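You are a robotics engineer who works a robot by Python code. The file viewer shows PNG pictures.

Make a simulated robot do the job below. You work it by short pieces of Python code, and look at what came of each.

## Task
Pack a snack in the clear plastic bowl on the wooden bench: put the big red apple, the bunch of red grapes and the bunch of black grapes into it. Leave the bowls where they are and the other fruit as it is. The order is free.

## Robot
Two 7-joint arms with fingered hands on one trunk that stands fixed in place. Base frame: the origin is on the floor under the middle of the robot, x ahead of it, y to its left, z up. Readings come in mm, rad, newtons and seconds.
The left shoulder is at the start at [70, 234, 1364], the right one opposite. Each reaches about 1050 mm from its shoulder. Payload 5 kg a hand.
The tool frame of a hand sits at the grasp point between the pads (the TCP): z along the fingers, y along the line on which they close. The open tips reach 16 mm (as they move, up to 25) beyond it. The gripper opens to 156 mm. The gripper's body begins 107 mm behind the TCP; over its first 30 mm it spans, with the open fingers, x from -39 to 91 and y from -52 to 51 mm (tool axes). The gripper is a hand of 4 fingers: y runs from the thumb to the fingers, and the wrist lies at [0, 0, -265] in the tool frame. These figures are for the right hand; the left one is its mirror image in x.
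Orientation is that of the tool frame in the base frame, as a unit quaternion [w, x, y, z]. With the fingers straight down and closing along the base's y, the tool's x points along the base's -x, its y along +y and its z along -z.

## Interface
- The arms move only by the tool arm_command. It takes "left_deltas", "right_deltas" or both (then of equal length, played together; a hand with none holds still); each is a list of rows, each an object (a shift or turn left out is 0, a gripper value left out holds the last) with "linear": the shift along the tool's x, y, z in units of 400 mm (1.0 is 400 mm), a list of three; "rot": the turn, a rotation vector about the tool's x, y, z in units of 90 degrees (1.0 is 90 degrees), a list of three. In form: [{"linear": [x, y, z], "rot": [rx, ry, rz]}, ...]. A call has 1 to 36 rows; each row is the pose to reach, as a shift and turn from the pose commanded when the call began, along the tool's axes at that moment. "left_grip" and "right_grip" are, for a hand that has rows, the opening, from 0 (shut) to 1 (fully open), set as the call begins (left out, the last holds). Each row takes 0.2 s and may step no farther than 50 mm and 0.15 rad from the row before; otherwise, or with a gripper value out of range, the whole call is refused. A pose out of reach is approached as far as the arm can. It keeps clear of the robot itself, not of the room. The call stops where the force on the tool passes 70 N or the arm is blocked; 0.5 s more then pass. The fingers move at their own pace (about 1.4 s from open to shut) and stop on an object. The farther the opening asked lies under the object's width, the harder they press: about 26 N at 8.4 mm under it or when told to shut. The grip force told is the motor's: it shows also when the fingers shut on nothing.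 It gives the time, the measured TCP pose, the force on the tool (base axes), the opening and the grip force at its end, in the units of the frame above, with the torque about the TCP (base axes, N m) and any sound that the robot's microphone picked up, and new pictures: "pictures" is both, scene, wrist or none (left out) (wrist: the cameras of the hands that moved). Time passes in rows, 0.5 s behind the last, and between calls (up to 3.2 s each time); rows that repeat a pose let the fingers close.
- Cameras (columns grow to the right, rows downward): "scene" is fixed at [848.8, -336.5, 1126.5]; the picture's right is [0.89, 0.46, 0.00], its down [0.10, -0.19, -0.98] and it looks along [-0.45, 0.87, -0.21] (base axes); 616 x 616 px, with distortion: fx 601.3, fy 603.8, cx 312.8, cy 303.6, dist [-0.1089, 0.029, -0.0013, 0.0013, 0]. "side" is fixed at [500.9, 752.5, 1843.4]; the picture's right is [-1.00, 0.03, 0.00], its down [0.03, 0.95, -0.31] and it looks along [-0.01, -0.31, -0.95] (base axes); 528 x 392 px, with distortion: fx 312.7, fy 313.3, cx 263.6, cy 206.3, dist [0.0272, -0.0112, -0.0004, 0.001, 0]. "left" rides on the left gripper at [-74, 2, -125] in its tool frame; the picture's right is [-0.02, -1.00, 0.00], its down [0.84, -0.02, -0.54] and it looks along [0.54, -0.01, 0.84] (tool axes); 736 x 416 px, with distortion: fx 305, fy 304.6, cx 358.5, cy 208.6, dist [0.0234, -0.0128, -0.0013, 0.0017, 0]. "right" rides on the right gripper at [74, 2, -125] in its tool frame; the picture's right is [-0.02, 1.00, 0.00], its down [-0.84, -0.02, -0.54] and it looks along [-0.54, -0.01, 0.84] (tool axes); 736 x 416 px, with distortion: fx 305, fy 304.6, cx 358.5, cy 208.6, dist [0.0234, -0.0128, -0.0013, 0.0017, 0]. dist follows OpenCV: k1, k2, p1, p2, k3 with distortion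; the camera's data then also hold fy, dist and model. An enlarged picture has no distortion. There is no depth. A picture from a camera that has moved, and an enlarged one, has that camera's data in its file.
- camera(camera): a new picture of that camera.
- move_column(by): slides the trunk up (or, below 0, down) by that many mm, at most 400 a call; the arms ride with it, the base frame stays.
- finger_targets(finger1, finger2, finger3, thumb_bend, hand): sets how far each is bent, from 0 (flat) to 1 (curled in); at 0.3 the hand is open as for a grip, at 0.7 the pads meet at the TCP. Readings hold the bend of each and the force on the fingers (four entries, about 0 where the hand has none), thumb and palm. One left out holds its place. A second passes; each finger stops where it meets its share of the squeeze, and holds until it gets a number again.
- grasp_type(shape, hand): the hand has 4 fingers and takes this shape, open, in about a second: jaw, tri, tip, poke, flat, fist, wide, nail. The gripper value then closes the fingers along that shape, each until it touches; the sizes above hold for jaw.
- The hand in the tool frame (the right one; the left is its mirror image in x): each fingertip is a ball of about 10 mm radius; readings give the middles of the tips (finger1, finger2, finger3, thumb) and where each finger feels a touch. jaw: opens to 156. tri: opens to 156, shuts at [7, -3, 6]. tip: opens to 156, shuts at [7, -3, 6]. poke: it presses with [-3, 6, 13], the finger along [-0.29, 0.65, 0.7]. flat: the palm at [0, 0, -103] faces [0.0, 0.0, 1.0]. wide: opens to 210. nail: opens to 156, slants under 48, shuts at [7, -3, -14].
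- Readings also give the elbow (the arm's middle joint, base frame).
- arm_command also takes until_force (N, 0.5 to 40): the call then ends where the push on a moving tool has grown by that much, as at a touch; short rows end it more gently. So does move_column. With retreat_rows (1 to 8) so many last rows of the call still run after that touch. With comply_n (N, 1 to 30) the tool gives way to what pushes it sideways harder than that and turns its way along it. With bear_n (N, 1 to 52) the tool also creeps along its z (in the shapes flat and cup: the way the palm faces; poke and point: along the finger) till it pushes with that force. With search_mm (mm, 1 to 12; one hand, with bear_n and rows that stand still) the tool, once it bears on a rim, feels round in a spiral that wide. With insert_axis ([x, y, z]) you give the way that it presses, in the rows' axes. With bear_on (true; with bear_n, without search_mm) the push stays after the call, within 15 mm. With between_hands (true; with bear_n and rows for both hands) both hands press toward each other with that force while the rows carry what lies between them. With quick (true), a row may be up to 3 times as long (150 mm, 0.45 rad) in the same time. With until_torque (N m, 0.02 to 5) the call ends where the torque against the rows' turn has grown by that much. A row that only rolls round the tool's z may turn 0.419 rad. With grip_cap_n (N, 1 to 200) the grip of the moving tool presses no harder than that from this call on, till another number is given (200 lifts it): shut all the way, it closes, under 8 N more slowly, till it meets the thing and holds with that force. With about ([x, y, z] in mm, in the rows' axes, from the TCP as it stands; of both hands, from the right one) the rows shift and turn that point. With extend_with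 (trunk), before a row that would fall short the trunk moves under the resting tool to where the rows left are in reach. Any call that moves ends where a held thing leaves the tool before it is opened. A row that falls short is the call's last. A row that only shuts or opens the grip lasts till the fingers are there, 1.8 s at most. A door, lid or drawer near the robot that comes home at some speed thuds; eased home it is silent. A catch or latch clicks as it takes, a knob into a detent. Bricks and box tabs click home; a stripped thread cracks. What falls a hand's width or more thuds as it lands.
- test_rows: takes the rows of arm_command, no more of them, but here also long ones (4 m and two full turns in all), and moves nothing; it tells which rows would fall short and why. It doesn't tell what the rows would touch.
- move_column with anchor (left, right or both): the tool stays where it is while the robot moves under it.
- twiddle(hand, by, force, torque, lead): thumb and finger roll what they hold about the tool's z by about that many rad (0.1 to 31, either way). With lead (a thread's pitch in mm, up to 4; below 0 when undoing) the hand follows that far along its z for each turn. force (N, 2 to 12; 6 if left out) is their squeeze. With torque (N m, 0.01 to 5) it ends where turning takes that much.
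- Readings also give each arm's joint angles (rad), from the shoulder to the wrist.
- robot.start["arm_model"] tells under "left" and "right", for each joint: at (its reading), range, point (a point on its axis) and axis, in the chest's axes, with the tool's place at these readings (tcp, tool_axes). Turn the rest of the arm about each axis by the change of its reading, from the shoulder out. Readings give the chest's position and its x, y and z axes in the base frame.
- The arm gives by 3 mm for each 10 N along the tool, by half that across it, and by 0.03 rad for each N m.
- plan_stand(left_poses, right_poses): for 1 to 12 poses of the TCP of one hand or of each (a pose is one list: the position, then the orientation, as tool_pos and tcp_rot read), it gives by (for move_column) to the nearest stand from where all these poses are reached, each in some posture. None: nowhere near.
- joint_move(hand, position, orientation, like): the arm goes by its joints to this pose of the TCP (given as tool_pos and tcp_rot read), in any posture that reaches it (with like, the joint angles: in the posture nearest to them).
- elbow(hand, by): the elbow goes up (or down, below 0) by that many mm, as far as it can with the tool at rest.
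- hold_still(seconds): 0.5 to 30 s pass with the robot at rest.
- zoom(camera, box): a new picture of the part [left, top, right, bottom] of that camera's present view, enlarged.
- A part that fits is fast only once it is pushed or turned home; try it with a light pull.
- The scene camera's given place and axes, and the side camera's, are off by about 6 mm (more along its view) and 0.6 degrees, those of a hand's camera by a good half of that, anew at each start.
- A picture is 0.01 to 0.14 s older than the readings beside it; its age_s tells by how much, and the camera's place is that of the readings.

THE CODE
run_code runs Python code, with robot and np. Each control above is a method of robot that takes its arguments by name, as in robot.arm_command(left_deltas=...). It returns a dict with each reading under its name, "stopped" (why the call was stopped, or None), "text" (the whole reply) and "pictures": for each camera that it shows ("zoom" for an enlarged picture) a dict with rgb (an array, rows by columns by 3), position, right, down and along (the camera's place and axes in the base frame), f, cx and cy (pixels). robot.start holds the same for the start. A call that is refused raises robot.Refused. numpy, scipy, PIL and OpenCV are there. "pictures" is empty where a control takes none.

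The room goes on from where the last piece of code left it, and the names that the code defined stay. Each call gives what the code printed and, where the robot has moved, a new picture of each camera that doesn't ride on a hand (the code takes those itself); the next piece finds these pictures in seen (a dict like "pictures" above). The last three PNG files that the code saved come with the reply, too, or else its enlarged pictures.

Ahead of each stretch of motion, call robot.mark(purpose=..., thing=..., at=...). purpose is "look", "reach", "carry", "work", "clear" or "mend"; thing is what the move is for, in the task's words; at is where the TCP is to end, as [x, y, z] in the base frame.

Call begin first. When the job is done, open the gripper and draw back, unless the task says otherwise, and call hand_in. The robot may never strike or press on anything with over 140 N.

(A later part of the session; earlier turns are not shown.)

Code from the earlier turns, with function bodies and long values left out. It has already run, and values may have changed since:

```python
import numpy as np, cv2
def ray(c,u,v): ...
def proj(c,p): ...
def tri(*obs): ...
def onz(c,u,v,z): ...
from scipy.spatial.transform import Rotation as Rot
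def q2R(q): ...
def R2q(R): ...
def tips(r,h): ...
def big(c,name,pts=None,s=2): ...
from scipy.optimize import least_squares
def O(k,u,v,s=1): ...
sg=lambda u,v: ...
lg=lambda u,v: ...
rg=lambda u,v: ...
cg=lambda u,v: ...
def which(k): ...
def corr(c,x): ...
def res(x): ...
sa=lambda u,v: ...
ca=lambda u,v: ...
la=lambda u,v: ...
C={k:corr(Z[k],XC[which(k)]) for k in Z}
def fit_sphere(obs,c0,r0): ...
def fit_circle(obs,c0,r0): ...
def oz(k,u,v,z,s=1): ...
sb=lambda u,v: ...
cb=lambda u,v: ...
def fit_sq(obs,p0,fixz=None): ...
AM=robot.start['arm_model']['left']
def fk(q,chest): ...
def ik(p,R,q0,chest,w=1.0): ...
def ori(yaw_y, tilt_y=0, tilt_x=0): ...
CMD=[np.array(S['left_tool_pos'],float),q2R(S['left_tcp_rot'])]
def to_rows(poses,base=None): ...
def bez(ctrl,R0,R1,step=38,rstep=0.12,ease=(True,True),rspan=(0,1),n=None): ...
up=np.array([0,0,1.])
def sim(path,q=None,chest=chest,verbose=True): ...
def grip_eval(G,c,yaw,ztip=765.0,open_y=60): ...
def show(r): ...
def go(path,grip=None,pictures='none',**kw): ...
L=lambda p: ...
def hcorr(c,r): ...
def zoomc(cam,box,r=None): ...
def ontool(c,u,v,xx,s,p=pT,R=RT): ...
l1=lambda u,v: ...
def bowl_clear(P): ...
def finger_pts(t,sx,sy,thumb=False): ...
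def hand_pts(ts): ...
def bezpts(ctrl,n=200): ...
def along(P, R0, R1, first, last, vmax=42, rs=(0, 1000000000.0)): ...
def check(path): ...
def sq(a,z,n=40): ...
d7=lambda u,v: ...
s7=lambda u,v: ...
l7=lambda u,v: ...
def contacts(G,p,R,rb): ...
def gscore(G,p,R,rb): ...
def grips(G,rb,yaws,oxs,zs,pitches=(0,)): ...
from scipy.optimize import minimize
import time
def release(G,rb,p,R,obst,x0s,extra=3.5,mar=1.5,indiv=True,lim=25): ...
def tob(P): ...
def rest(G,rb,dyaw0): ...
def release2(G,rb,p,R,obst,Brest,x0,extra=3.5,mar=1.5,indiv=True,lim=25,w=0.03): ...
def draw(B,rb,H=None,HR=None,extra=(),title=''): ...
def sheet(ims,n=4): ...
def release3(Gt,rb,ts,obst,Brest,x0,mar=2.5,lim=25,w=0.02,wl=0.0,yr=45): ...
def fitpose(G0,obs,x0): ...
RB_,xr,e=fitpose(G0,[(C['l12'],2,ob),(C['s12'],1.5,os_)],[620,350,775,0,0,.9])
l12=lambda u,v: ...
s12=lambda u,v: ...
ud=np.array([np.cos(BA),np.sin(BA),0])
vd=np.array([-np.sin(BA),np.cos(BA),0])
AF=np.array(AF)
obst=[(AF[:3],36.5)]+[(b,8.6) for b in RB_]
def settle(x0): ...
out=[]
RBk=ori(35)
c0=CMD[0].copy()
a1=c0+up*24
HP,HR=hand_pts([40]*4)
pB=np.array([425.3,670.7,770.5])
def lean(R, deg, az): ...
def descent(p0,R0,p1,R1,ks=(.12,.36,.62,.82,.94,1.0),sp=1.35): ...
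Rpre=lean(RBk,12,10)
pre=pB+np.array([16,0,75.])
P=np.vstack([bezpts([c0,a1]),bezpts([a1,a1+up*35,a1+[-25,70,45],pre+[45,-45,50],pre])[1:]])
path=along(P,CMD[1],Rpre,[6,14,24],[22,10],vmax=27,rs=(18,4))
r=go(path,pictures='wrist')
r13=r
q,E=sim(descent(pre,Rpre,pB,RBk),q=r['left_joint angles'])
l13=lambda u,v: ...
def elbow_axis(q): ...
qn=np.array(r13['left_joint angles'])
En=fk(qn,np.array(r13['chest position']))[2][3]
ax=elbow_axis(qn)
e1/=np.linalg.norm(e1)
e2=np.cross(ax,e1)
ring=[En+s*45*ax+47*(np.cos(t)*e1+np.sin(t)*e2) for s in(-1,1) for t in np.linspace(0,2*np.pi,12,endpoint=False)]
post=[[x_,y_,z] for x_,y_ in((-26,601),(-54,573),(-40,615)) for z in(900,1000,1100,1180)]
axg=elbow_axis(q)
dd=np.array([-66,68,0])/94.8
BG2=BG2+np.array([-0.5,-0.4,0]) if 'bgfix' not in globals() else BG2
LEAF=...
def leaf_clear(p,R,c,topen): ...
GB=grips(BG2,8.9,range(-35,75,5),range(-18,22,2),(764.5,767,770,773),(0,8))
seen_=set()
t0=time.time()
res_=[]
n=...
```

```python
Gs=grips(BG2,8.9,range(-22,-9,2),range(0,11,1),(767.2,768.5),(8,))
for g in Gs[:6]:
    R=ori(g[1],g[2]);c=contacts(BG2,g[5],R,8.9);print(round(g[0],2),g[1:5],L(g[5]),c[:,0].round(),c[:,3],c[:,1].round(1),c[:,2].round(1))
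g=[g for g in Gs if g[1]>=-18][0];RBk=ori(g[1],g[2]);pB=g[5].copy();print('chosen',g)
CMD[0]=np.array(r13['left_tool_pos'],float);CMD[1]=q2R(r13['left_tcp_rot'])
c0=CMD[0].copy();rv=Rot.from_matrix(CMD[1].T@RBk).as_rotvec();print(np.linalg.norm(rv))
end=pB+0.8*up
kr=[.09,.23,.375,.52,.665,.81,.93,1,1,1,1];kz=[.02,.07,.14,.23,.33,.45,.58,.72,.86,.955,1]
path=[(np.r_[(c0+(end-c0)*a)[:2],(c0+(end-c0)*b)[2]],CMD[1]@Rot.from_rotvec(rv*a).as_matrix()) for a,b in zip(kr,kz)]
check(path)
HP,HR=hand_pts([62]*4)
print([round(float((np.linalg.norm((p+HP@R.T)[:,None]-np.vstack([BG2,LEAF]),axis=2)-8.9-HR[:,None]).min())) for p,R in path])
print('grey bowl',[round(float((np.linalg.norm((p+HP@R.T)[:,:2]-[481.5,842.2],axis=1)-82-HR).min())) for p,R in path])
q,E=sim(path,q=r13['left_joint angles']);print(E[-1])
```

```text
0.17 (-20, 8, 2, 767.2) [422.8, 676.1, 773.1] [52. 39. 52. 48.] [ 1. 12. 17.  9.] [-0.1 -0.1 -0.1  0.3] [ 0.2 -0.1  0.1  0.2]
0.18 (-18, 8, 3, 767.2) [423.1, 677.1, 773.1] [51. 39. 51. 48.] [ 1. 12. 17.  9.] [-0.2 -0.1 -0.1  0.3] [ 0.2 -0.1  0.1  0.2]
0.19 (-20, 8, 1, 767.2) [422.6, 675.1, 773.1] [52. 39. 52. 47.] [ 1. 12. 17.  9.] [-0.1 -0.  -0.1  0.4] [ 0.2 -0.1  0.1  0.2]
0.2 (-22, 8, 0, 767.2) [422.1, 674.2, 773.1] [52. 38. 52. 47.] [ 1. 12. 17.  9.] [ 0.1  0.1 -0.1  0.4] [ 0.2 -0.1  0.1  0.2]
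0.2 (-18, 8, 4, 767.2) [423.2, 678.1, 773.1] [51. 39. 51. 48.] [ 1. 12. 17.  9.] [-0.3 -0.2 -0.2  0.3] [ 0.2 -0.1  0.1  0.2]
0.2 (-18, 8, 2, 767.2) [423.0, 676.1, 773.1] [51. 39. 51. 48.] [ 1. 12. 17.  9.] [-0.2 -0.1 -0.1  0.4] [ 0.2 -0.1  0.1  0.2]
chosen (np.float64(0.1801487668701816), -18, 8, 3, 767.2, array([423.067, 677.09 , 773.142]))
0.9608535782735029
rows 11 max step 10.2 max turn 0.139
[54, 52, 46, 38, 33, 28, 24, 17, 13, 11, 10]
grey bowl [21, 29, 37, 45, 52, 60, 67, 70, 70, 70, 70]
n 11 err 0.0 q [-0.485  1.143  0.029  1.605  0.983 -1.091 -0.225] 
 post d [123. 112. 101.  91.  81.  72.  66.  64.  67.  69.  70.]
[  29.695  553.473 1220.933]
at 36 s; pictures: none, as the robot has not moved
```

```python
def mkdesc(RB,end):
    rv=Rot.from_matrix(CMD[1].T@RB).as_rotvec();n=int(np.ceil(np.linalg.norm(rv)/0.142+.5))
    v=np.ones(n);v[0]=.6;v[-1]=.6;kr=np.r_[np.cumsum(v)/v.sum(),1,1,1];N=len(kr)
    t=np.arange(1,N+1)/N;kz=.45*t+.55*(3*t*t-2*t**3)
    return [(np.r_[(c0+(end-c0)*a)[:2],(c0+(end-c0)*b)[2]],CMD[1]@Rot.from_rotvec(rv*a).as_matrix()) for a,b in zip(kr,kz)]
Gs=grips(BG2,8.9,range(-28,-9,2),range(0,11,1),(764.5,765.5),(0,))
for g in Gs[:8]:
    R=ori(g[1],g[2]);c=contacts(BG2,g[5],R,8.9);print(round(g[0],2),g[1:5],L(g[5]),c[:,0].round(),c[:,3],c[:,1].round(1),c[:,2].round(1))
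for RB,pb in((ori(Gs[0][1]),Gs[0][5]),(ori(35),np.array([425,670.3,770.5]))):
    path=mkdesc(RB,pb);check(path);q,E=sim(path,q=r13['left_joint angles']);print(E[-1])
```

```text
0.16 (-26, 0, 3, 764.5) [422.3, 678.2, 770.5] [55. 37. 55. 46.] [ 1. 12. 17.  9.] [ 0.1 -0.  -0.1  0.2] [ 0.2 -0.4  0.2  0.2]
0.17 (-26, 0, 4, 764.5) [422.8, 679.1, 770.5] [55. 36. 55. 46.] [ 1. 12. 17.  9.] [ 0.  -0.1 -0.1  0.1] [ 0.2 -0.4  0.2  0.2]
0.17 (-24, 0, 3, 764.5) [422.3, 678.2, 770.5] [54. 37. 54. 46.] [ 1. 12. 17.  9.] [-0.  -0.1  0.   0.2] [ 0.2 -0.4  0.2  0.2]
0.17 (-24, 0, 4, 764.5) [422.7, 679.1, 770.5] [54. 37. 54. 46.] [ 1. 12. 17.  9.] [-0.1 -0.1 -0.   0.2] [ 0.2 -0.4  0.2  0.2]
0.18 (-24, 0, 2, 764.5) [421.9, 677.3, 770.5] [54. 37. 54. 46.] [ 1. 12. 17.  9.] [0.1 0.  0.1 0.3] [ 0.2 -0.4  0.2  0.2]
0.18 (-26, 0, 3, 765.5) [422.3, 678.3, 771.5] [55. 37. 55. 45.] [ 1. 12. 17.  9.] [ 0.1 -0.  -0.1  0.2] [ 0.3 -0.3  0.2  0.2]
0.18 (-26, 0, 4, 765.5) [422.8, 679.1, 771.5] [55. 37. 55. 46.] [ 1. 12. 17.  9.] [ 0.  -0.1 -0.1  0.1] [ 0.3 -0.3  0.2  0.2]
0.18 (-24, 0, 5, 764.5) [423.1, 680.1, 770.5] [54. 37. 54. 46.] [ 1. 12. 17.  9.] [-0.1 -0.2 -0.1  0.1] [ 0.2 -0.4  0.2  0.2]
rows 12 max step 8.3 max turn 0.133
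n 12 err 0.0 q [-0.354  1.142 -0.024  1.486  1.17  -1.161 -0.527] 
 post d [126. 118. 111. 104.  98.  92.  87.  83.  82.  84.  86.  87.]
[  48.045  552.611 1215.358]
rows 5 max step 19.1 max turn 0.104
n 5 err 0.0 q [-0.319  0.982  0.089  1.491  1.014 -1.285  0.49 ] 
 post d [99. 78. 84. 89. 93.]
[  38.885  527.13  1171.069]
at 36 s; pictures: none, as the robot has not moved
```

```python
g=grips(BG2,8.9,[35],[-5],[764.8])[0];RBk=ori(35);pB=g[5].copy()
print(L(pB),contacts(BG2,pB,RBk,8.9).round(1))
rv=Rot.from_matrix(CMD[1].T@RBk).as_rotvec();end=pB+0.8*up
kr=[.08,.25,.47,.70,.88,.98,1];kz=[.06,.22,.44,.66,.84,.955,1]
path=[(np.r_[(c0+(end-c0)*min(1,1.5*a))[:2],(c0+(end-c0)*b)[2]],CMD[1]@Rot.from_rotvec(rv*a).as_matrix()) for a,b in zip(kr,kz)]
HP,HR=hand_pts([68]*4)
print([round(float((np.linalg.norm((p+HP@R.T)[:,None]-BG2,axis=2)-8.9-HR[:,None]).min())) for p,R in path])
print([round(float((np.linalg.norm((p+HP@R.T)[:,None]-LEAF,axis=2)-HR[:,None]).min())) for p,R in path])
print('low',[round(float(((p+HP@R.T)[:,2]-HR).min())) for p,R in path])
print('grey bowl',[round(float((np.linalg.norm((p+HP@R.T)[:,:2]-[481.5,842.2],axis=1)-82-HR).min())) for p,R in path])
q,E=sim(path,q=r13['left_joint angles'])
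```

```text
[420.9, 668.9, 770.8] [[43.1 -0.   0.3  5. ]
 [45.5 -0.2 -0.5 19. ]
 [41.9 -0.   0.2  9. ]
 [45.5 -0.2  0.2  3. ]]
[53, 44, 32, 22, 20, 20, 20]
[64, 52, 35, 22, 12, 10, 10]
low [812, 802, 789, 776, 765, 758, 755]
grey bowl [16, 16, 17, 18, 18, 18, 18]
n 7 err 0.0 q [-0.356  1.02   0.083  1.512  1.049 -1.256  0.513] 
 post d [125. 113. 101.  90.  87.  86.  86.]
at 36 s; pictures: none, as the robot has not moved
```

```python
robot.mark(purpose='reach',thing='bunch of black grapes',at=L(pB))
r=go(path,grip=0.69,pictures='none');r14=r
p14=np.array(r['left_tool_pos']);R14=q2R(r['left_tcp_rot'])
print(contacts(BG2,p14,R14,8.9).round(1))
C['l14']=zoomc('left',[170,40,570,290],r)
big(C['l14'],'a.png',list(BG2),2)
```

```text
stopped None t 37.8
  tool_pos [421.8, 669.6, 770.6]
  contact_force [-0.6, 0.0, 0.8]
  wrist_torque [0.02, -0.04, -0.02]
  width 105.0
  grip_force 0.0
  bend [0.42, 0.42, 0.42, 0.44]
  finger forces [0.0, 0.0, 0.0, 0.0, 0.0, 0.0]
  fingertips [[-22.1, 63.3, 6.4], [22.0, 63.2, 6.6], [22.8, -62.3, 6.4], [-22.2, -62.9, 6.0]]
  joint angles [-0.361, 1.038, 0.068, 1.511, 1.066, -1.241, 0.52]
  elbow [38.7, 538.2, 1188.2]
  chest [-1.3, 0.1, 1365.3] right [451.5, 31.1, 1097.7] [-0.5, -1.2, -0.7]
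  pose err [ 0.9  0.7 -1. ] [ 0.05  0.1  -0.03]
[[42.  -0.   0.2  5. ]
 [44.2 -0.2 -0.5 19. ]
 [43.1 -0.   0.2  9. ]
 [46.6 -0.2  0.2  3. ]]
at 38 s; pictures: scene, side, a.png
```

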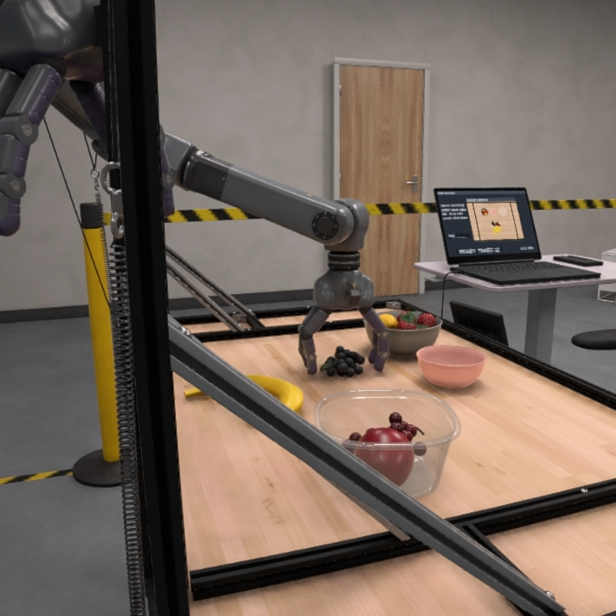

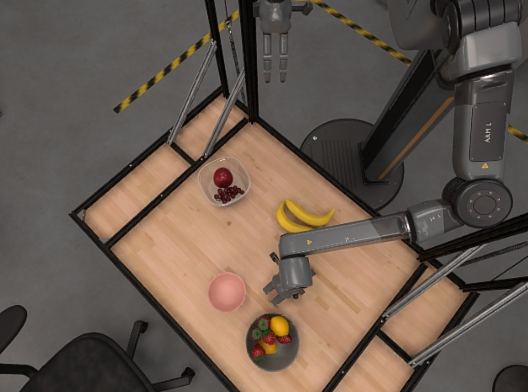

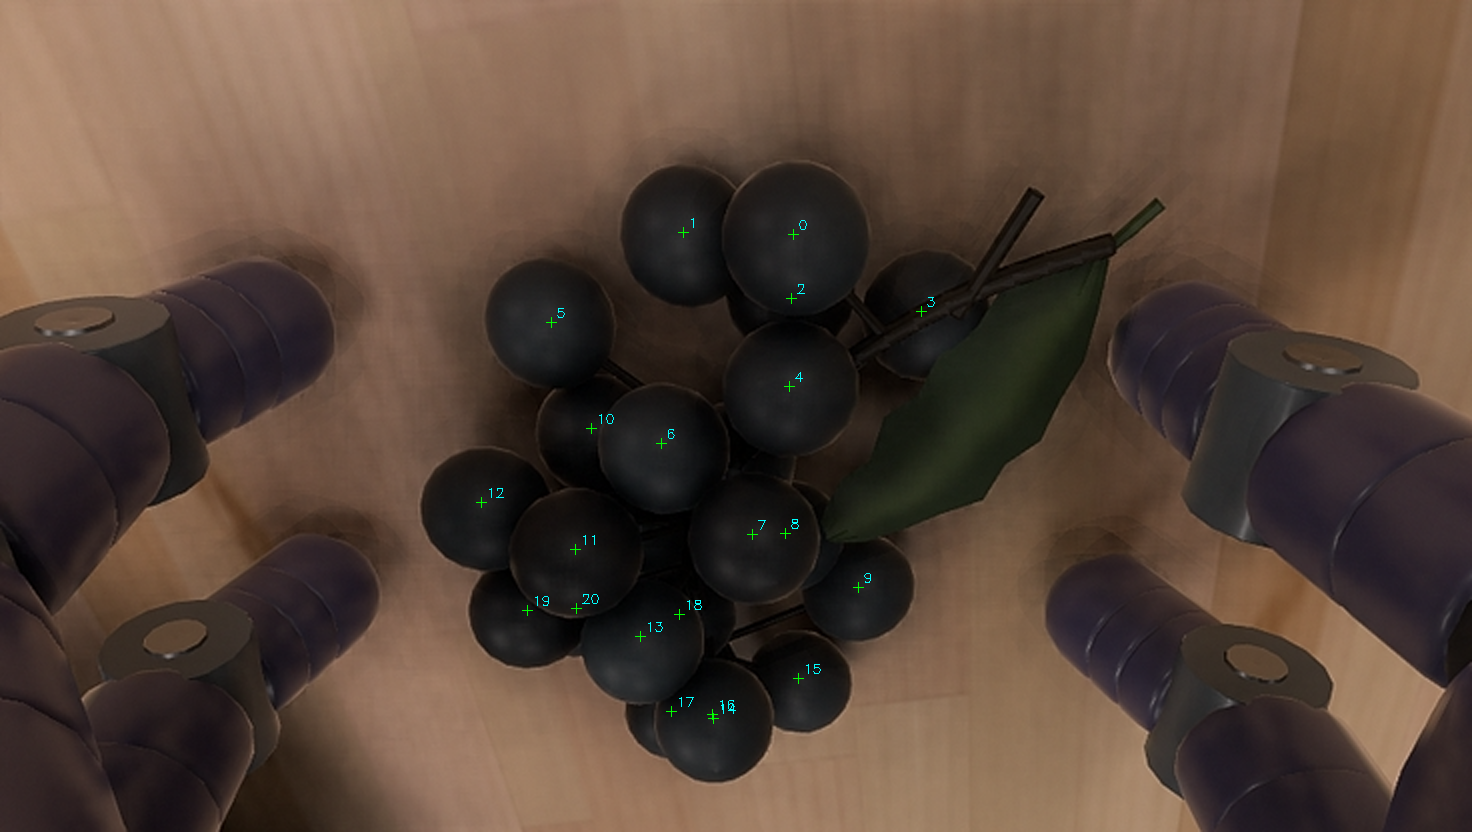

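```python
r=go([(CMD[0].copy(),CMD[1].copy())]*9,grip=0.0,grip_cap_n=8,pictures='none');r15=r
C['l15']=zoomc('left',[170,40,570,290],r)
big(C['l15'],'a.png',list(BG2),2)
```

```text
stopped None t 40.9
  tool_pos [422.0, 669.8, 770.8]
  contact_force [-1.0, 0.1, 0.6]
  wrist_torque [-0.07, 0.02, -0.04]
  width 73.8
  grip_force 8.1
  bend [0.51, 0.51, 0.57, 0.49]
  finger forces [6.1, 6.1, 6.1, 0.1, 6.4, 0.0]
  fingertips [[-22.3, 46.5, 5.7], [22.2, 47.3, 6.1], [21.3, -33.6, 6.6], [-21.9, -50.4, 5.7]]
  joint angles [-0.361, 1.038, 0.068, 1.511, 1.066, -1.241, 0.52]
  elbow [38.7, 538.2, 1188.2]
  chest [-1.1, 0.2, 1365.3] right [451.7, 31.2, 1097.7] [0.4, -0.8, 0.1]
  >> left_touch: [[-20.1, 39.7, 8.0], [22.5, 41.9, 2.0], [22.1, -26.8, 8.0], [-21.8, -42.9, 5.8]]
  pose err [ 1.1  0.9 -0.8] [ 0.05  0.1  -0.03]
at 41 s; pictures: scene, side, a.png
```

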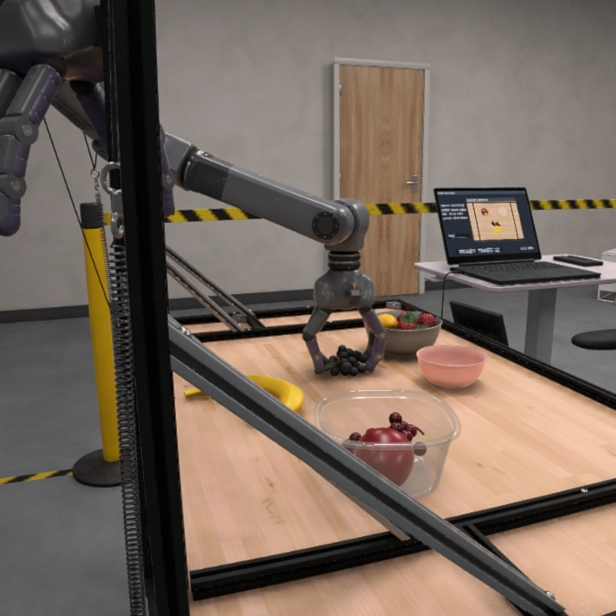

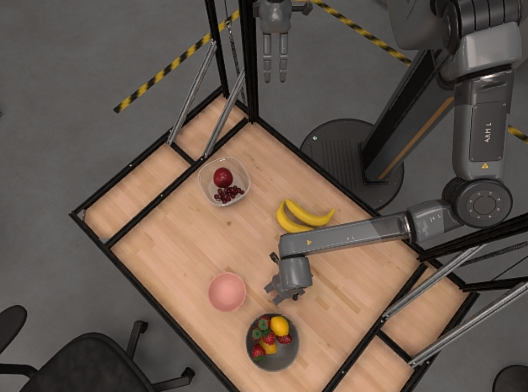

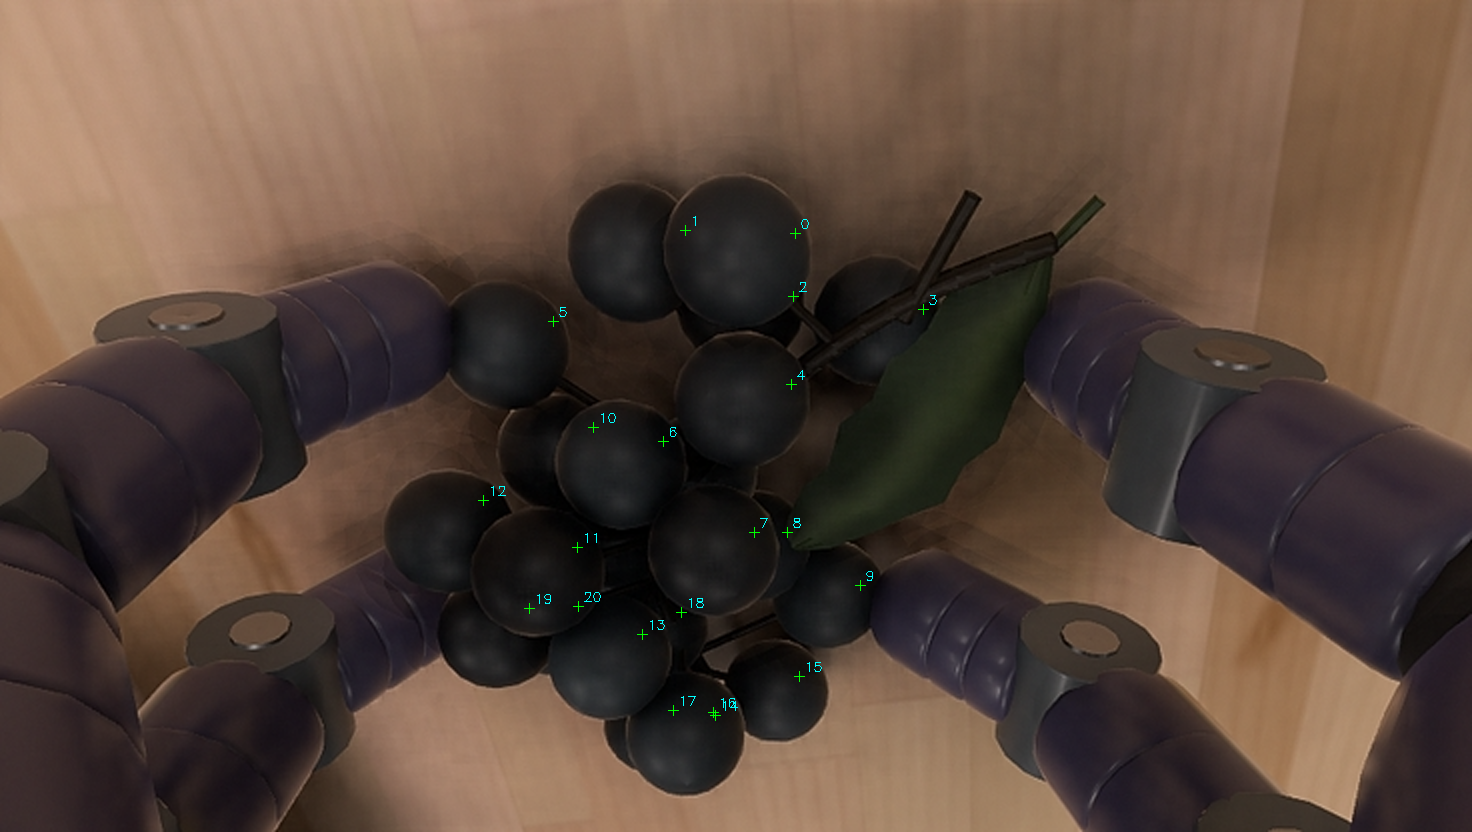

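```python
p15=np.array(r15['left_tool_pos']);R15=q2R(r15['left_tcp_rot'])
ob={0:(737,252),1:(638,251),3:(878,319),4:(742,398),5:(505,345),6:(622,464),7:(713,550),9:(828,592),11:(538,570),12:(447,531),13:(610,657),14:(686,733),15:(778,690),19:(495,632),10:(556,451)}
def f(x):
    B=mB2+np.r_[x[:2],0]+(BG2-mB2)@Rot.from_euler('z',x[2]).as_matrix().T;o_=[]
    for i,(u,v) in ob.items():
        o,d=ray(C['l15'],(u+.5)/2-.5,(v+.5)/2-.5);o_+=list(np.cross(B[i]-o,d))
    return o_
mB2=BG2.mean(0);s=least_squares(f,[0,0,0]);print(s.x,np.abs(s.fun).max())
mv=lambda G:mB2+np.r_[s.x[:2],0]+(G-mB2)@Rot.from_euler('z',s.x[2]).as_matrix().T
GtB=(mv(BG2)-p15)@R15;LtB=(mv(LEAF)-p15)@R15
d13=lambda u,v:O('d13',u,v,2.5);s13=lambda u,v:O('s13',u,v,1.5)
AF,e=fit_sphere([d13(*p) for p in[(640,284),(550,325),(500,450),(530,545),(640,596),(755,550),(795,455),(760,345)]]+[s13(*p) for p in[(420,353),(320,383),(254,505),(520,385),(594,520),(570,630),(515,692)]],AF[:3],37);print(AF,e)
fq=fit_sq([d13(*p) for p in[(725,117),(560,158),(400,228),(295,330),(257,450),(285,585),(350,730),(445,830),(585,873),(1048,605),(1068,510),(1028,380),(952,232),(855,145)]]+[s13(*p) for p in[(24,275),(55,203),(150,157),(300,139),(470,136),(640,151),(760,200),(843,298),(861,358),(823,430),(670,470),(460,480),(300,474)]],[631,320,833,89,89,.42,2.7])[0];print(fq)
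BC=fq[:2].copy()
obst=[(np.array(AF[:3]),36.5)]+[(b+[-1,0,0],8.6) for b in RB_]
def release4(Gt,Lt,ts,Brest,x0,mar=4,lim=25,w=0.02,yr=25):
    HP,HR=hand_pts(ts);G=np.vstack([Gt,Lt]);rb=np.r_[[8.9]*len(Gt),[1.5]*len(Lt)]
    def pose(x): return np.r_[BC,0]+x[0]*ud+x[1]*vd+x[2]*up,ori(x[3],x[4],x[5])
    OC=np.array([o[0] for o in obst]);OR=np.array([o[1] for o in obst])
    def cons(x):
        pp,RRr=pose(x);H=pp+HP@RRr.T;B=pp+G@RRr.T
        return np.concatenate([bowl_clear(H)-HR-mar,bowl_clear(B)-rb-2,(np.linalg.norm(H[:,None]-OC,axis=2)-OR).min(1)-HR-2,(np.linalg.norm(B[:,None]-OC,axis=2)-OR).min(1)-rb])
    def obj(x):
        pp,RRr=pose(x);B=pp+Gt@RRr.T;return B[:,2].mean()+w*np.mean(np.sum((B-Brest)[:,:2]**2,1))
    s=minimize(obj,x0,constraints={'type':'ineq','fun':cons},method='SLSQP',bounds=[(-50,50),(-50,55),(760,900),(x0[3]-yr,min(x0[3]+yr,138)),(-lim,lim),(-lim,lim)],options={'maxiter':120})
    pp,RRr=pose(s.x);B=pp+Gt@RRr.T
    return dict(x=s.x,com=B[:,2].mean(),low=B[:,2].min()-8.9,rms=np.sqrt(np.mean(np.sum((B-Brest)[:,:2]**2,1))),ok=cons(s.x).min(),B=B,Lf=pp+Lt@RRr.T,H=pp+HP@RRr.T,HR=HR,p=pp,R=RRr)
ims=[];cand=[]
for z,x,B in out[:12]:
    y0=min(35+x[3],125)
    o=release4(GtB,LtB,[52,53,40,56],B,[x[0]/2,x[1]/2,875,y0,-10,0],lim=28);cand.append(o)
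    print(len(ims),'target',x.round(),'->',o['x'].round(),'com',round(o['com']),'low',round(o['low']),'rms',round(o['rms']),round(o['ok'],1),'com uv',tob(o['B'].mean(0))[0].round())
    im=draw(o['B'],8.9,o['H'],o['HR'],[(RB_,(190,240,190))],str(len(ims)))
    for b in tob(o['Lf']): cv2.circle(im,(int(180+1.8*b[0]),int(180-1.8*b[1])),3,(0,120,0),-1)
    ims.append(im)
sheet(ims)
```

```text
[2.489 5.787 0.041] 0.7396507056620933
[639.1 291.  791.1  36.8] [ 1.8 -0.2 -1.5  0.9  0.6  0.3 -0.4 -0.   0.   0.1 -1.3  0.3 -0.6 -0.5
  0.5]
[629.99 320.3  833.17  89.08  90.45   0.4    2.68]
0 target [-35.  29. 806. 104.   2. -50.] -> [-19.  26. 846. 138.  -0.  -9.] com 845 low 824 rms 11 -0.0 com uv [-30.  30. 845.]
1 target [-27.  34. 807. 120.  -6. -42.] -> [-18.  33. 845. 138.  -0. -10.] com 844 low 822 rms 12 -0.0 com uv [-29.  37. 844.]
2 target [-41.  15. 811. 123.   4. -50.] -> [-15.   2. 837. 138.   4.   4.] com 834 low 814 rms 22 0.0 com uv [-26.   6. 834.]
3 target [-41.  15. 811. 123.   4. -50.] -> [-14.   2. 836. 138.   5.   6.] com 833 low 812 rms 24 -0.0 com uv [-24.   5. 833.]
4 target [-38.   1. 811.  38.  -6. -50.] -> [-24.  -8. 837.  93. -19.  15.] com 829 low 800 rms 17 0.0 com uv [-27.   0. 829.]
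5 target [-34.  17. 812.  88.   1. -50.] -> [-21.  -2. 836. 110. -23.  -1.] com 830 low 798 rms 15 -0.0 com uv [-27.   7. 830.]
6 target [-35.   8. 813.  69.  -6. -50.] -> [-23.  -9. 835. 102. -22.  11.] com 828 low 797 rms 13 -0.0 com uv [-27.  -0. 828.]
7 target [ 41. -20. 813. -38. -17.  50.] -> [ 26. -18. 843. -17. -26. -25.] com 840 low 801 rms 15 -0.0 com uv [ 37. -18. 840.]
8 target [-23.  32. 814.  84.   6. -23.] -> [ -9.   8. 837. 120.   2.   3.] com 834 low 816 rms 17 -0.0 com uv [-17.  15. 834.]
9 target [ 43.  -7. 814.  12. -16.  50.] -> [ 36. -18. 847.  42.  -0.  -8.] com 845 low 825 rms 10 -0.0 com uv [ 42.  -8. 845.]
10 target [ 40. -25. 815. -74. -20.  50.] -> [ 23. -22. 842. -29. -26. -25.] com 840 low 801 rms 13 -0.0 com uv [ 34. -24. 840.]
11 target [ 40. -25. 815. -91. -21.  50.] -> [ 31. -17. 847. -50.   6.  -9.] com 846 low 822 rms 13 0.0 com uv [ 42. -22. 846.]
at 41 s; pictures: a.png
```

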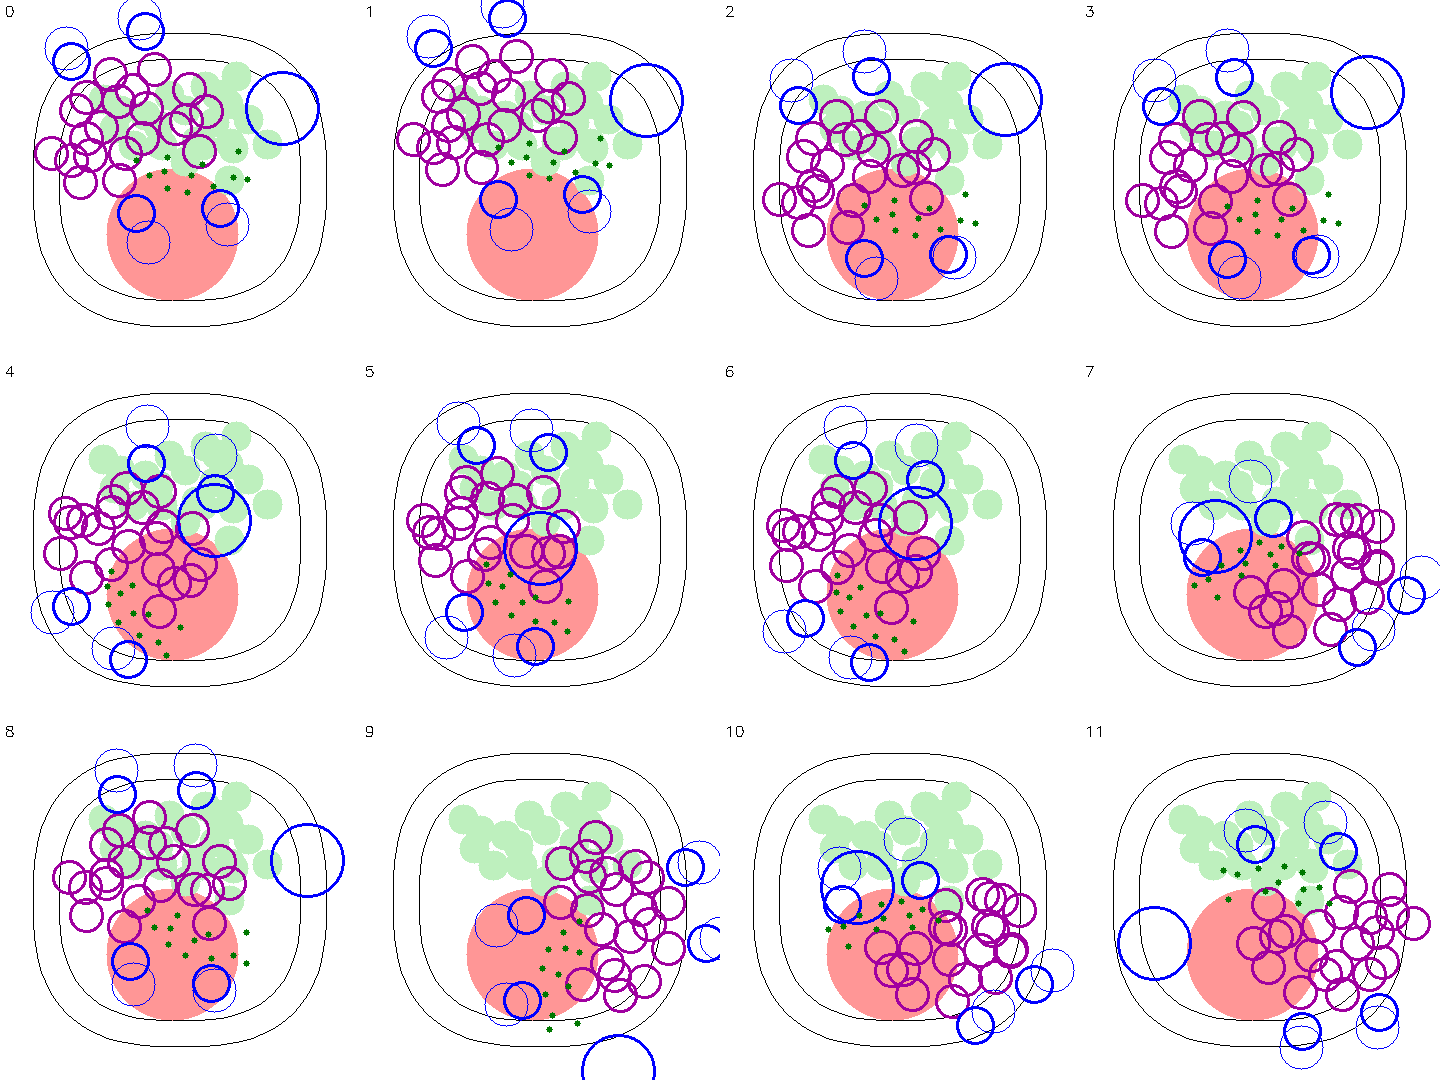

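```python
GA=np.vstack([GtB,LtB]);RA_=np.r_[[8.9]*len(GtB),[2.0]*len(LtB)];cT=GtB.mean(0);GA0=GA-cT
bbT=((GA+RA_[:,None]).max(0)+(GA-RA_[:,None]).min(0))/2-cT
OC=np.array([o[0] for o in obst]);OR=np.array([o[1] for o in obst])
Ib=sum(np.eye(3)*(g@g+.4*8.9**2)-np.outer(g,g) for g in GA0[:len(GtB)])/len(GtB);Ibi=np.linalg.inv(Ib)
def drop(ps,Rs,mu=0.6,T=0.7,dt=4e-4):
    N=len(ps);Rm=np.array(Rs);c=np.array(ps)+Rm@cT;v=np.zeros((N,3));w=np.zeros((N,3));k=3e4;cd=130
    for it in range(int(T/dt)):
        r=np.einsum('nij,kj->nki',Rm,GA0);X=c[:,None]+r;F=np.zeros((N,3));M=np.zeros((N,3))
        d=X[:,:,None]-OC;dist=np.linalg.norm(d,axis=3);pen=OR+RA_[:,None]-dist
        n_,k_,o_=np.nonzero(pen>0);nn=d[n_,k_,o_]/dist[n_,k_,o_,None];pp=pen[n_,k_,o_]
        Xf=X.reshape(-1,3);b=bowl_clear(Xf);pb=np.tile(RA_,N)-b;idx=np.nonzero((pb>0)&(pb<12))[0]
        if len(idx):
            g=np.stack([bowl_clear(Xf[idx]+e*.05)-b[idx] for e in np.eye(3)],1);g/=np.linalg.norm(g,axis=1)[:,None]+1e-12
            n_=np.r_[n_,idx//len(RA_)];k_=np.r_[k_,idx%len(RA_)];nn=np.vstack([nn,g]);pp=np.r_[pp,pb[idx]]
        if len(n_):
            rc=r[n_,k_]-nn*RA_[k_,None];vc=v[n_]+np.cross(w[n_],rc);vn=(vc*nn).sum(1);fn=np.maximum(0,k*pp-cd*vn);vt=vc-vn[:,None]*nn;sp=np.linalg.norm(vt,axis=1)+1e-9
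            f=fn[:,None]*nn-(np.minimum(mu*fn,350*sp)/sp)[:,None]*vt
            np.add.at(F,n_,f);np.add.at(M,n_,np.cross(rc,f))
        v+=dt*(F+[0,0,-9810]);w+=dt*np.einsum('nij,jk,nlk,nl->ni',Rm,Ibi,Rm,M);c=c+dt*v
        Rm=Rot.from_rotvec(w*dt).as_matrix()@Rm
    return c,Rm
t0=time.time();cand=[]
for yaw in range(-160,140,20):
    for uv in((-28,28),(-32,5),(-10,30),(35,-5),(35,-25)):
        R0_=ori(yaw);B0=np.r_[BC,0]+uv[0]*ud+uv[1]*vd+(GtB-cT)@R0_.T
        o=release4(GtB,LtB,[52,53,40,56],B0,[uv[0]*.6,uv[1]*.6,875,yaw,0,0],lim=22,yr=8,w=.025)
        if o['ok']>-.3: cand.append(o)
print(len(cand),time.time()-t0)
cf,Rf=drop([o['p'] for o in cand],[o['R'] for o in cand],T=0.5);print(time.time()-t0)
fin=np.maximum(cf[:,2],(cf+Rf@bbT)[:,2]);top=np.array([(c_+GA0@R_.T)[:,2].max() for c_,R_ in zip(cf,Rf)])
for i in np.argsort(fin)[:22]: print(i,cand[i]['x'].round(),'rel com',round(cand[i]['com']),'final',tob(cf[i])[0].round(),'bb',round((cf[i]+Rf[i]@bbT)[2]),'top',round(top[i]))
```

```text
75 14.769107580184937
20.473111629486084
24 [ 17. -10. 836. -74.  -9. -16.] rel com 834 final [ 40. -17. 807.] bb 806 top 846
18 [ 24.   5. 841. -92. -10.   2.] rel com 837 final [ 39. -16. 809.] bb 808 top 846
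61 [-21.  -7. 836.  87. -22.  13.] rel com 828 final [-43.  -3. 811.] bb 811 top 848
19 [ 23.  -8. 841. -92. -12.  -7.] rel com 837 final [ 39. -19. 813.] bb 812 top 846
48 [ 13. -12. 841.  20. -21. -14.] rel com 837 final [ 48. -19. 804.] bb 813 top 856
29 [ 16.  -7. 836. -59. -12. -10.] rel com 833 final [ 41. -28. 810.] bb 814 top 872
58 [ 23. -12. 847.  52. -22.   1.] rel com 841 final [ 49.  -8. 806.] bb 815 top 843
11 [ -28.   15.  843. -122.    6.  -16.] rel com 843 final [-50.  -5. 808.] bb 815 top 844
70 [-17.   4. 838. 112. -14.  -2.] rel com 834 final [-38.  17. 809.] bb 815 top 869
43 [ 18.  -8. 843.  -7. -22. -21.] rel com 840 final [ 46. -26. 806.] bb 816 top 866
28 [ 20.   2. 837. -65. -22.  -7.] rel com 832 final [ 39. -12. 816.] bb 817 top 857
53 [ 16. -15. 841.  34. -14.  -6.] rel com 837 final [ 48. -15. 808.] bb 817 top 850
23 [ 23.   6. 839. -76. -22.   1.] rel com 833 final [ 39. -10. 817.] bb 818 top 856
0 [ -18.   35.  841. -168.    3.  -16.] rel com 841 final [-47.  25. 810.] bb 818 top 881
14 [  28.  -11.  847. -113.   -7.   10.] rel com 842 final [ 40. -19. 818.] bb 814 top 846
38 [ 15.  -3. 839. -26. -15. -12.] rel com 836 final [ 45. -27. 810.] bb 819 top 874
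45 [-28.  18. 843.  22.  -0.  12.] rel com 839 final [-28.  28. 818.] bb 820 top 843
34 [ 18. -19. 842. -44. -13. -18.] rel com 840 final [ 39. -27. 815.] bb 820 top 870
47 [-19.  18. 839.  24. -13.  10.] rel com 833 final [-21.  27. 819.] bb 820 top 837
66 [-23.  -9. 835. 101. -22.  11.] rel com 828 final [-32.   5. 816.] bb 822 top 867
55 [-22.  12. 839.  61.  -5.  10.] rel com 835 final [-31.  21. 819.] bb 822 top 846
67 [ -8.   7. 839.  92. -17.  -6.] rel com 835 final [-15.  24. 818.] bb 823 top 853
at 41 s; pictures: none, as the robot has not moved
```

```python
t0=time.time();cand2=[]
for yaw in (0,12,24,36,48,60):
    for uv,w in(((-28,28),.01),((-25,28),.04),((-15,30),.02),((-35,15),.02)):
        R0_=ori(yaw);B0=np.r_[BC,0]+uv[0]*ud+uv[1]*vd+(GtB-cT)@R0_.T
        o=release4(GtB,LtB,[53,53,42,55],B0,[uv[0]*.6,uv[1]*.6,870,yaw,-10,5],lim=22,yr=6,w=w)
        if o['ok']>-.3: cand2.append(o)
cand2+= [cand[24],cand[18],cand[61]]
rng=np.random.default_rng(0);allf=[];allt=[]
for mu in(.4,.6,.9,.9):
    cf,Rf=drop([o['p']+rng.normal(0,1.2,3)*[1,1,0]+[0,0,1] for o in cand2],[o['R'] for o in cand2],mu=mu,T=0.5)
    allf.append(np.maximum(cf[:,2],(cf+Rf@bbT)[:,2]));allt.append([(c_+GA0@R_.T)[:,2].max() for c_,R_ in zip(cf,Rf)])
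allf=np.array(allf);allt=np.array(allt);ims=[]
for i in np.argsort(allf.mean(0))[:12]:
    o=cand2[i];print(i,o['x'].round(),'rel com',round(o['com']),'final',allf[:,i].round(),'top',allt[:,i].round())
    im=draw(o['B'],8.9,o['H'],o['HR'],[(RB_,(190,240,190))],str(i))
    for b in tob(o['Lf']): cv2.circle(im,(int(180+1.8*b[0]),int(180-1.8*b[1])),3,(0,120,0),-1)
    ims.append(im)
sheet(ims);print(time.time()-t0)
```

```text
26 [-21.  -7. 836.  87. -22.  13.] rel com 828 final [810. 810. 811. 812.] top [844. 844. 852. 855.]
24 [ 17. -10. 836. -74.  -9. -16.] rel com 834 final [807. 807. 806. 824.] top [848. 846. 845. 844.]
25 [ 24.   5. 841. -92. -10.   2.] rel com 837 final [808. 810. 810. 817.] top [846. 846. 846. 853.]
23 [-28.   4. 842.  66. -11.  21.] rel com 835 final [812. 816. 810. 829.] top [846. 850. 845. 859.]
19 [-33.   2. 844.  54.  -8.  18.] rel com 838 final [817. 815. 819. 831.] top [840. 849. 842. 861.]
8 [-20.  16. 840.  25. -12.  12.] rel com 834 final [820. 820. 821. 820.] top [838. 838. 837. 838.]
6 [-20.  20. 841.  18. -11.  12.] rel com 835 final [820. 821. 821. 821.] top [838. 839. 838. 838.]
10 [-17.  16. 839.  28. -14.   9.] rel com 833 final [820. 821. 821. 821.] top [839. 839. 839. 838.]
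4 [-18.  15. 839.  18. -20.  10.] rel com 832 final [820. 820. 821. 822.] top [838. 837. 838. 838.]
9 [-26.  18. 844.  20.  -8.  15.] rel com 838 final [821. 820. 822. 823.] top [846. 844. 844. 843.]
21 [-21.  13. 840.  60.  -3.  10.] rel com 835 final [824. 816. 823. 824.] top [851. 840. 851. 849.]
5 [-24.  19. 843.  18.  -9.  15.] rel com 837 final [821. 822. 823. 822.] top [846. 845. 844. 844.]
13.835474967956543
at 41 s; pictures: a.png
```

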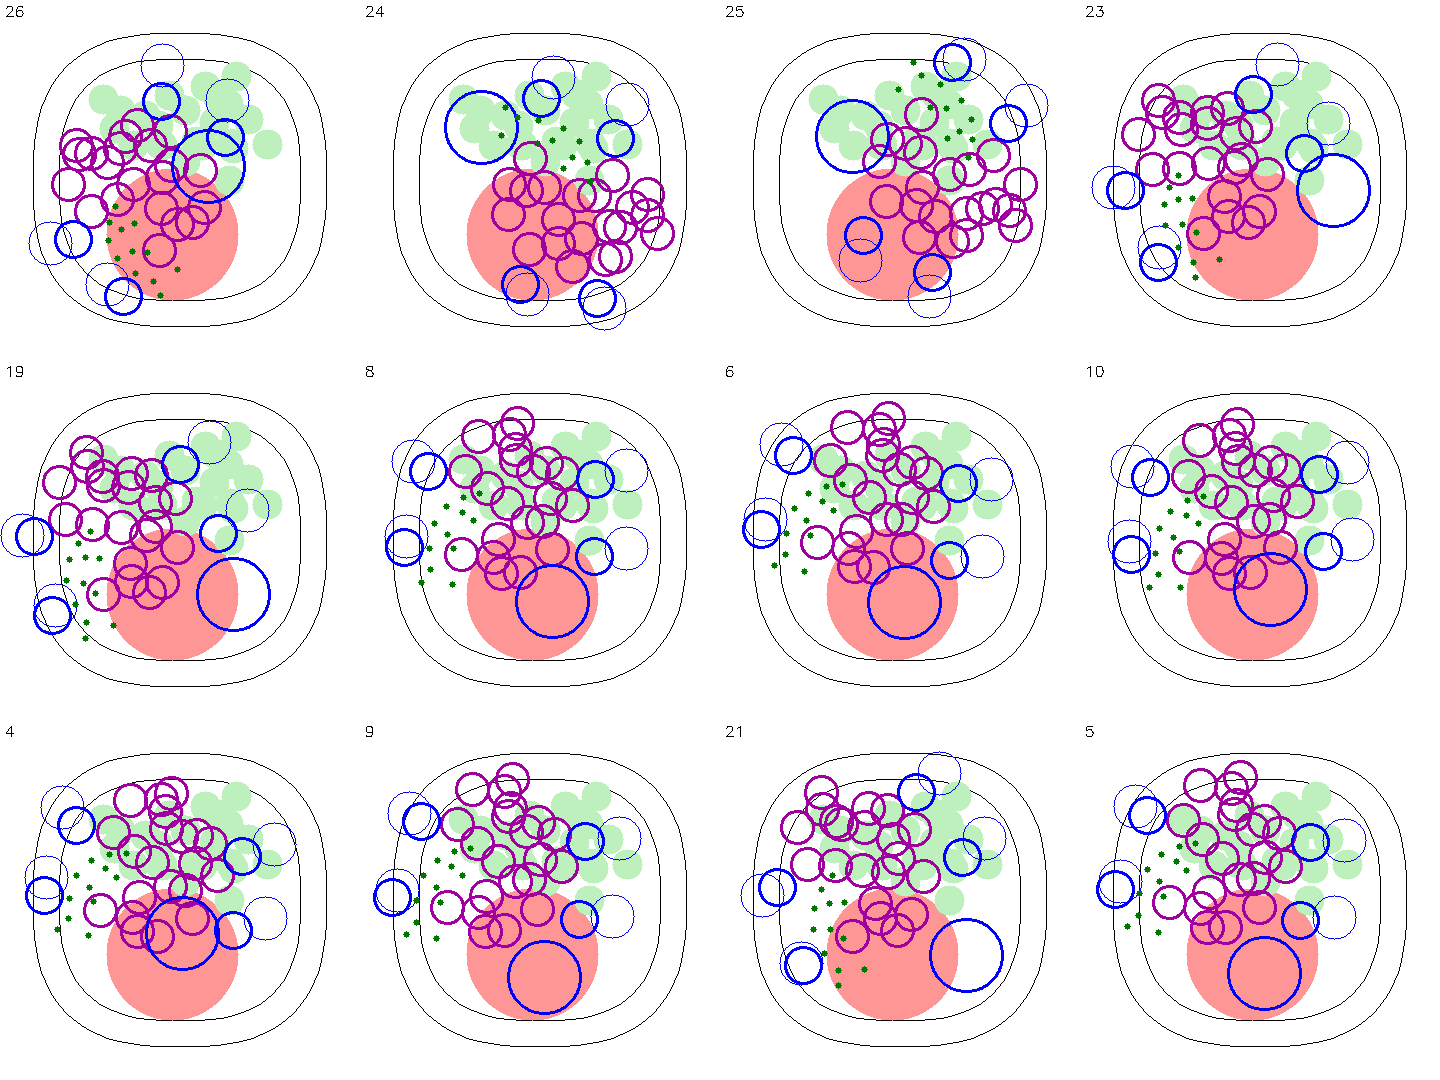

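```python
def posex(x): return np.r_[BC,0]+x[0]*ud+x[1]*vd+x[2]*up,ori(x[3],x[4],x[5])
opts=[cand2[26],cand2[8]]
for yaw,uv in((75,(-32,5)),(80,(-30,8)),(92,(-32,5))):
    R0_=ori(yaw);B0=np.r_[BC,0]+uv[0]*ud+uv[1]*vd+(GtB-cT)@R0_.T
    opts.append(release4(GtB,LtB,[53,53,42,55],B0,[-21,-7,860,yaw,-20,12],lim=22,yr=4,w=.025))
ims=[]
for j,o in enumerate(opts):
    F=[];Tb=[];Tl=[]
    for mu in(.4,.7,1.0):
        cf,Rf=drop([o['p']+rng.normal(0,1.5,3)*[1,1,0]+[0,0,1.5] for _ in range(6)],[o['R']]*6,mu=mu,T=0.55)
        F+=list(np.maximum(cf[:,2],(cf+Rf@bbT)[:,2]));X=[c_+GA0@R_.T for c_,R_ in zip(cf,Rf)]
        Tb+=[x_[:21,2].max()+8.9 for x_ in X];Tl+=[x_[21:,2].max() for x_ in X]
        if mu==.7:
            for x_ in X[:2]:
                im=draw(x_[:21],8.9,extra=[(RB_,(190,240,190))],title=str(j))
                for b in tob(x_[21:]): cv2.circle(im,(int(180+1.8*b[0]),int(180-1.8*b[1])),3,(0,120,0),-1)
                ims.append(im)
    print(j,o['x'].round(),round(o['com']),round(o['ok'],1),'middle',np.percentile(F,[0,50,100]).round(),'berry top',np.percentile(Tb,[0,50,100]).round(),'leaf top',np.percentile(Tl,[0,50,100]).round(),'wrist',L(o['p']-265*o['R'][:,2]))
sheet(ims)
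```

```text
0 [-21.  -7. 836.  87. -22.  13.] 828 -0.0 middle [810. 810. 816.] berry top [853. 853. 866.] leaf top [843. 843. 863.] wrist [520.1, 370.7, 1074.8]
1 [-20.  16. 840.  25. -12.  12.] 834 0.0 middle [820. 820. 821.] berry top [846. 847. 849.] leaf top [824. 832. 835.] wrist [633.0, 398.0, 1093.6]
2 [-23.  -5. 838.  79. -16.  19.] 831 0.0 middle [810. 810. 810.] berry top [853. 853. 856.] leaf top [843. 843. 847.] wrist [560.1, 402.6, 1079.5]
3 [-20.  -6. 836.  84. -22.  14.] 828 -0.0 middle [810. 811. 822.] berry top [853. 856. 861.] leaf top [843. 848. 863.] wrist [525.4, 377.9, 1074.7]
4 [-21.  -9. 835.  96. -22.  13.] 828 -0.0 middle [812. 816. 822.] berry top [858. 860. 864.] leaf top [851. 860. 866.] wrist [511.9, 353.2, 1074.6]
at 41 s; pictures: a.png
```

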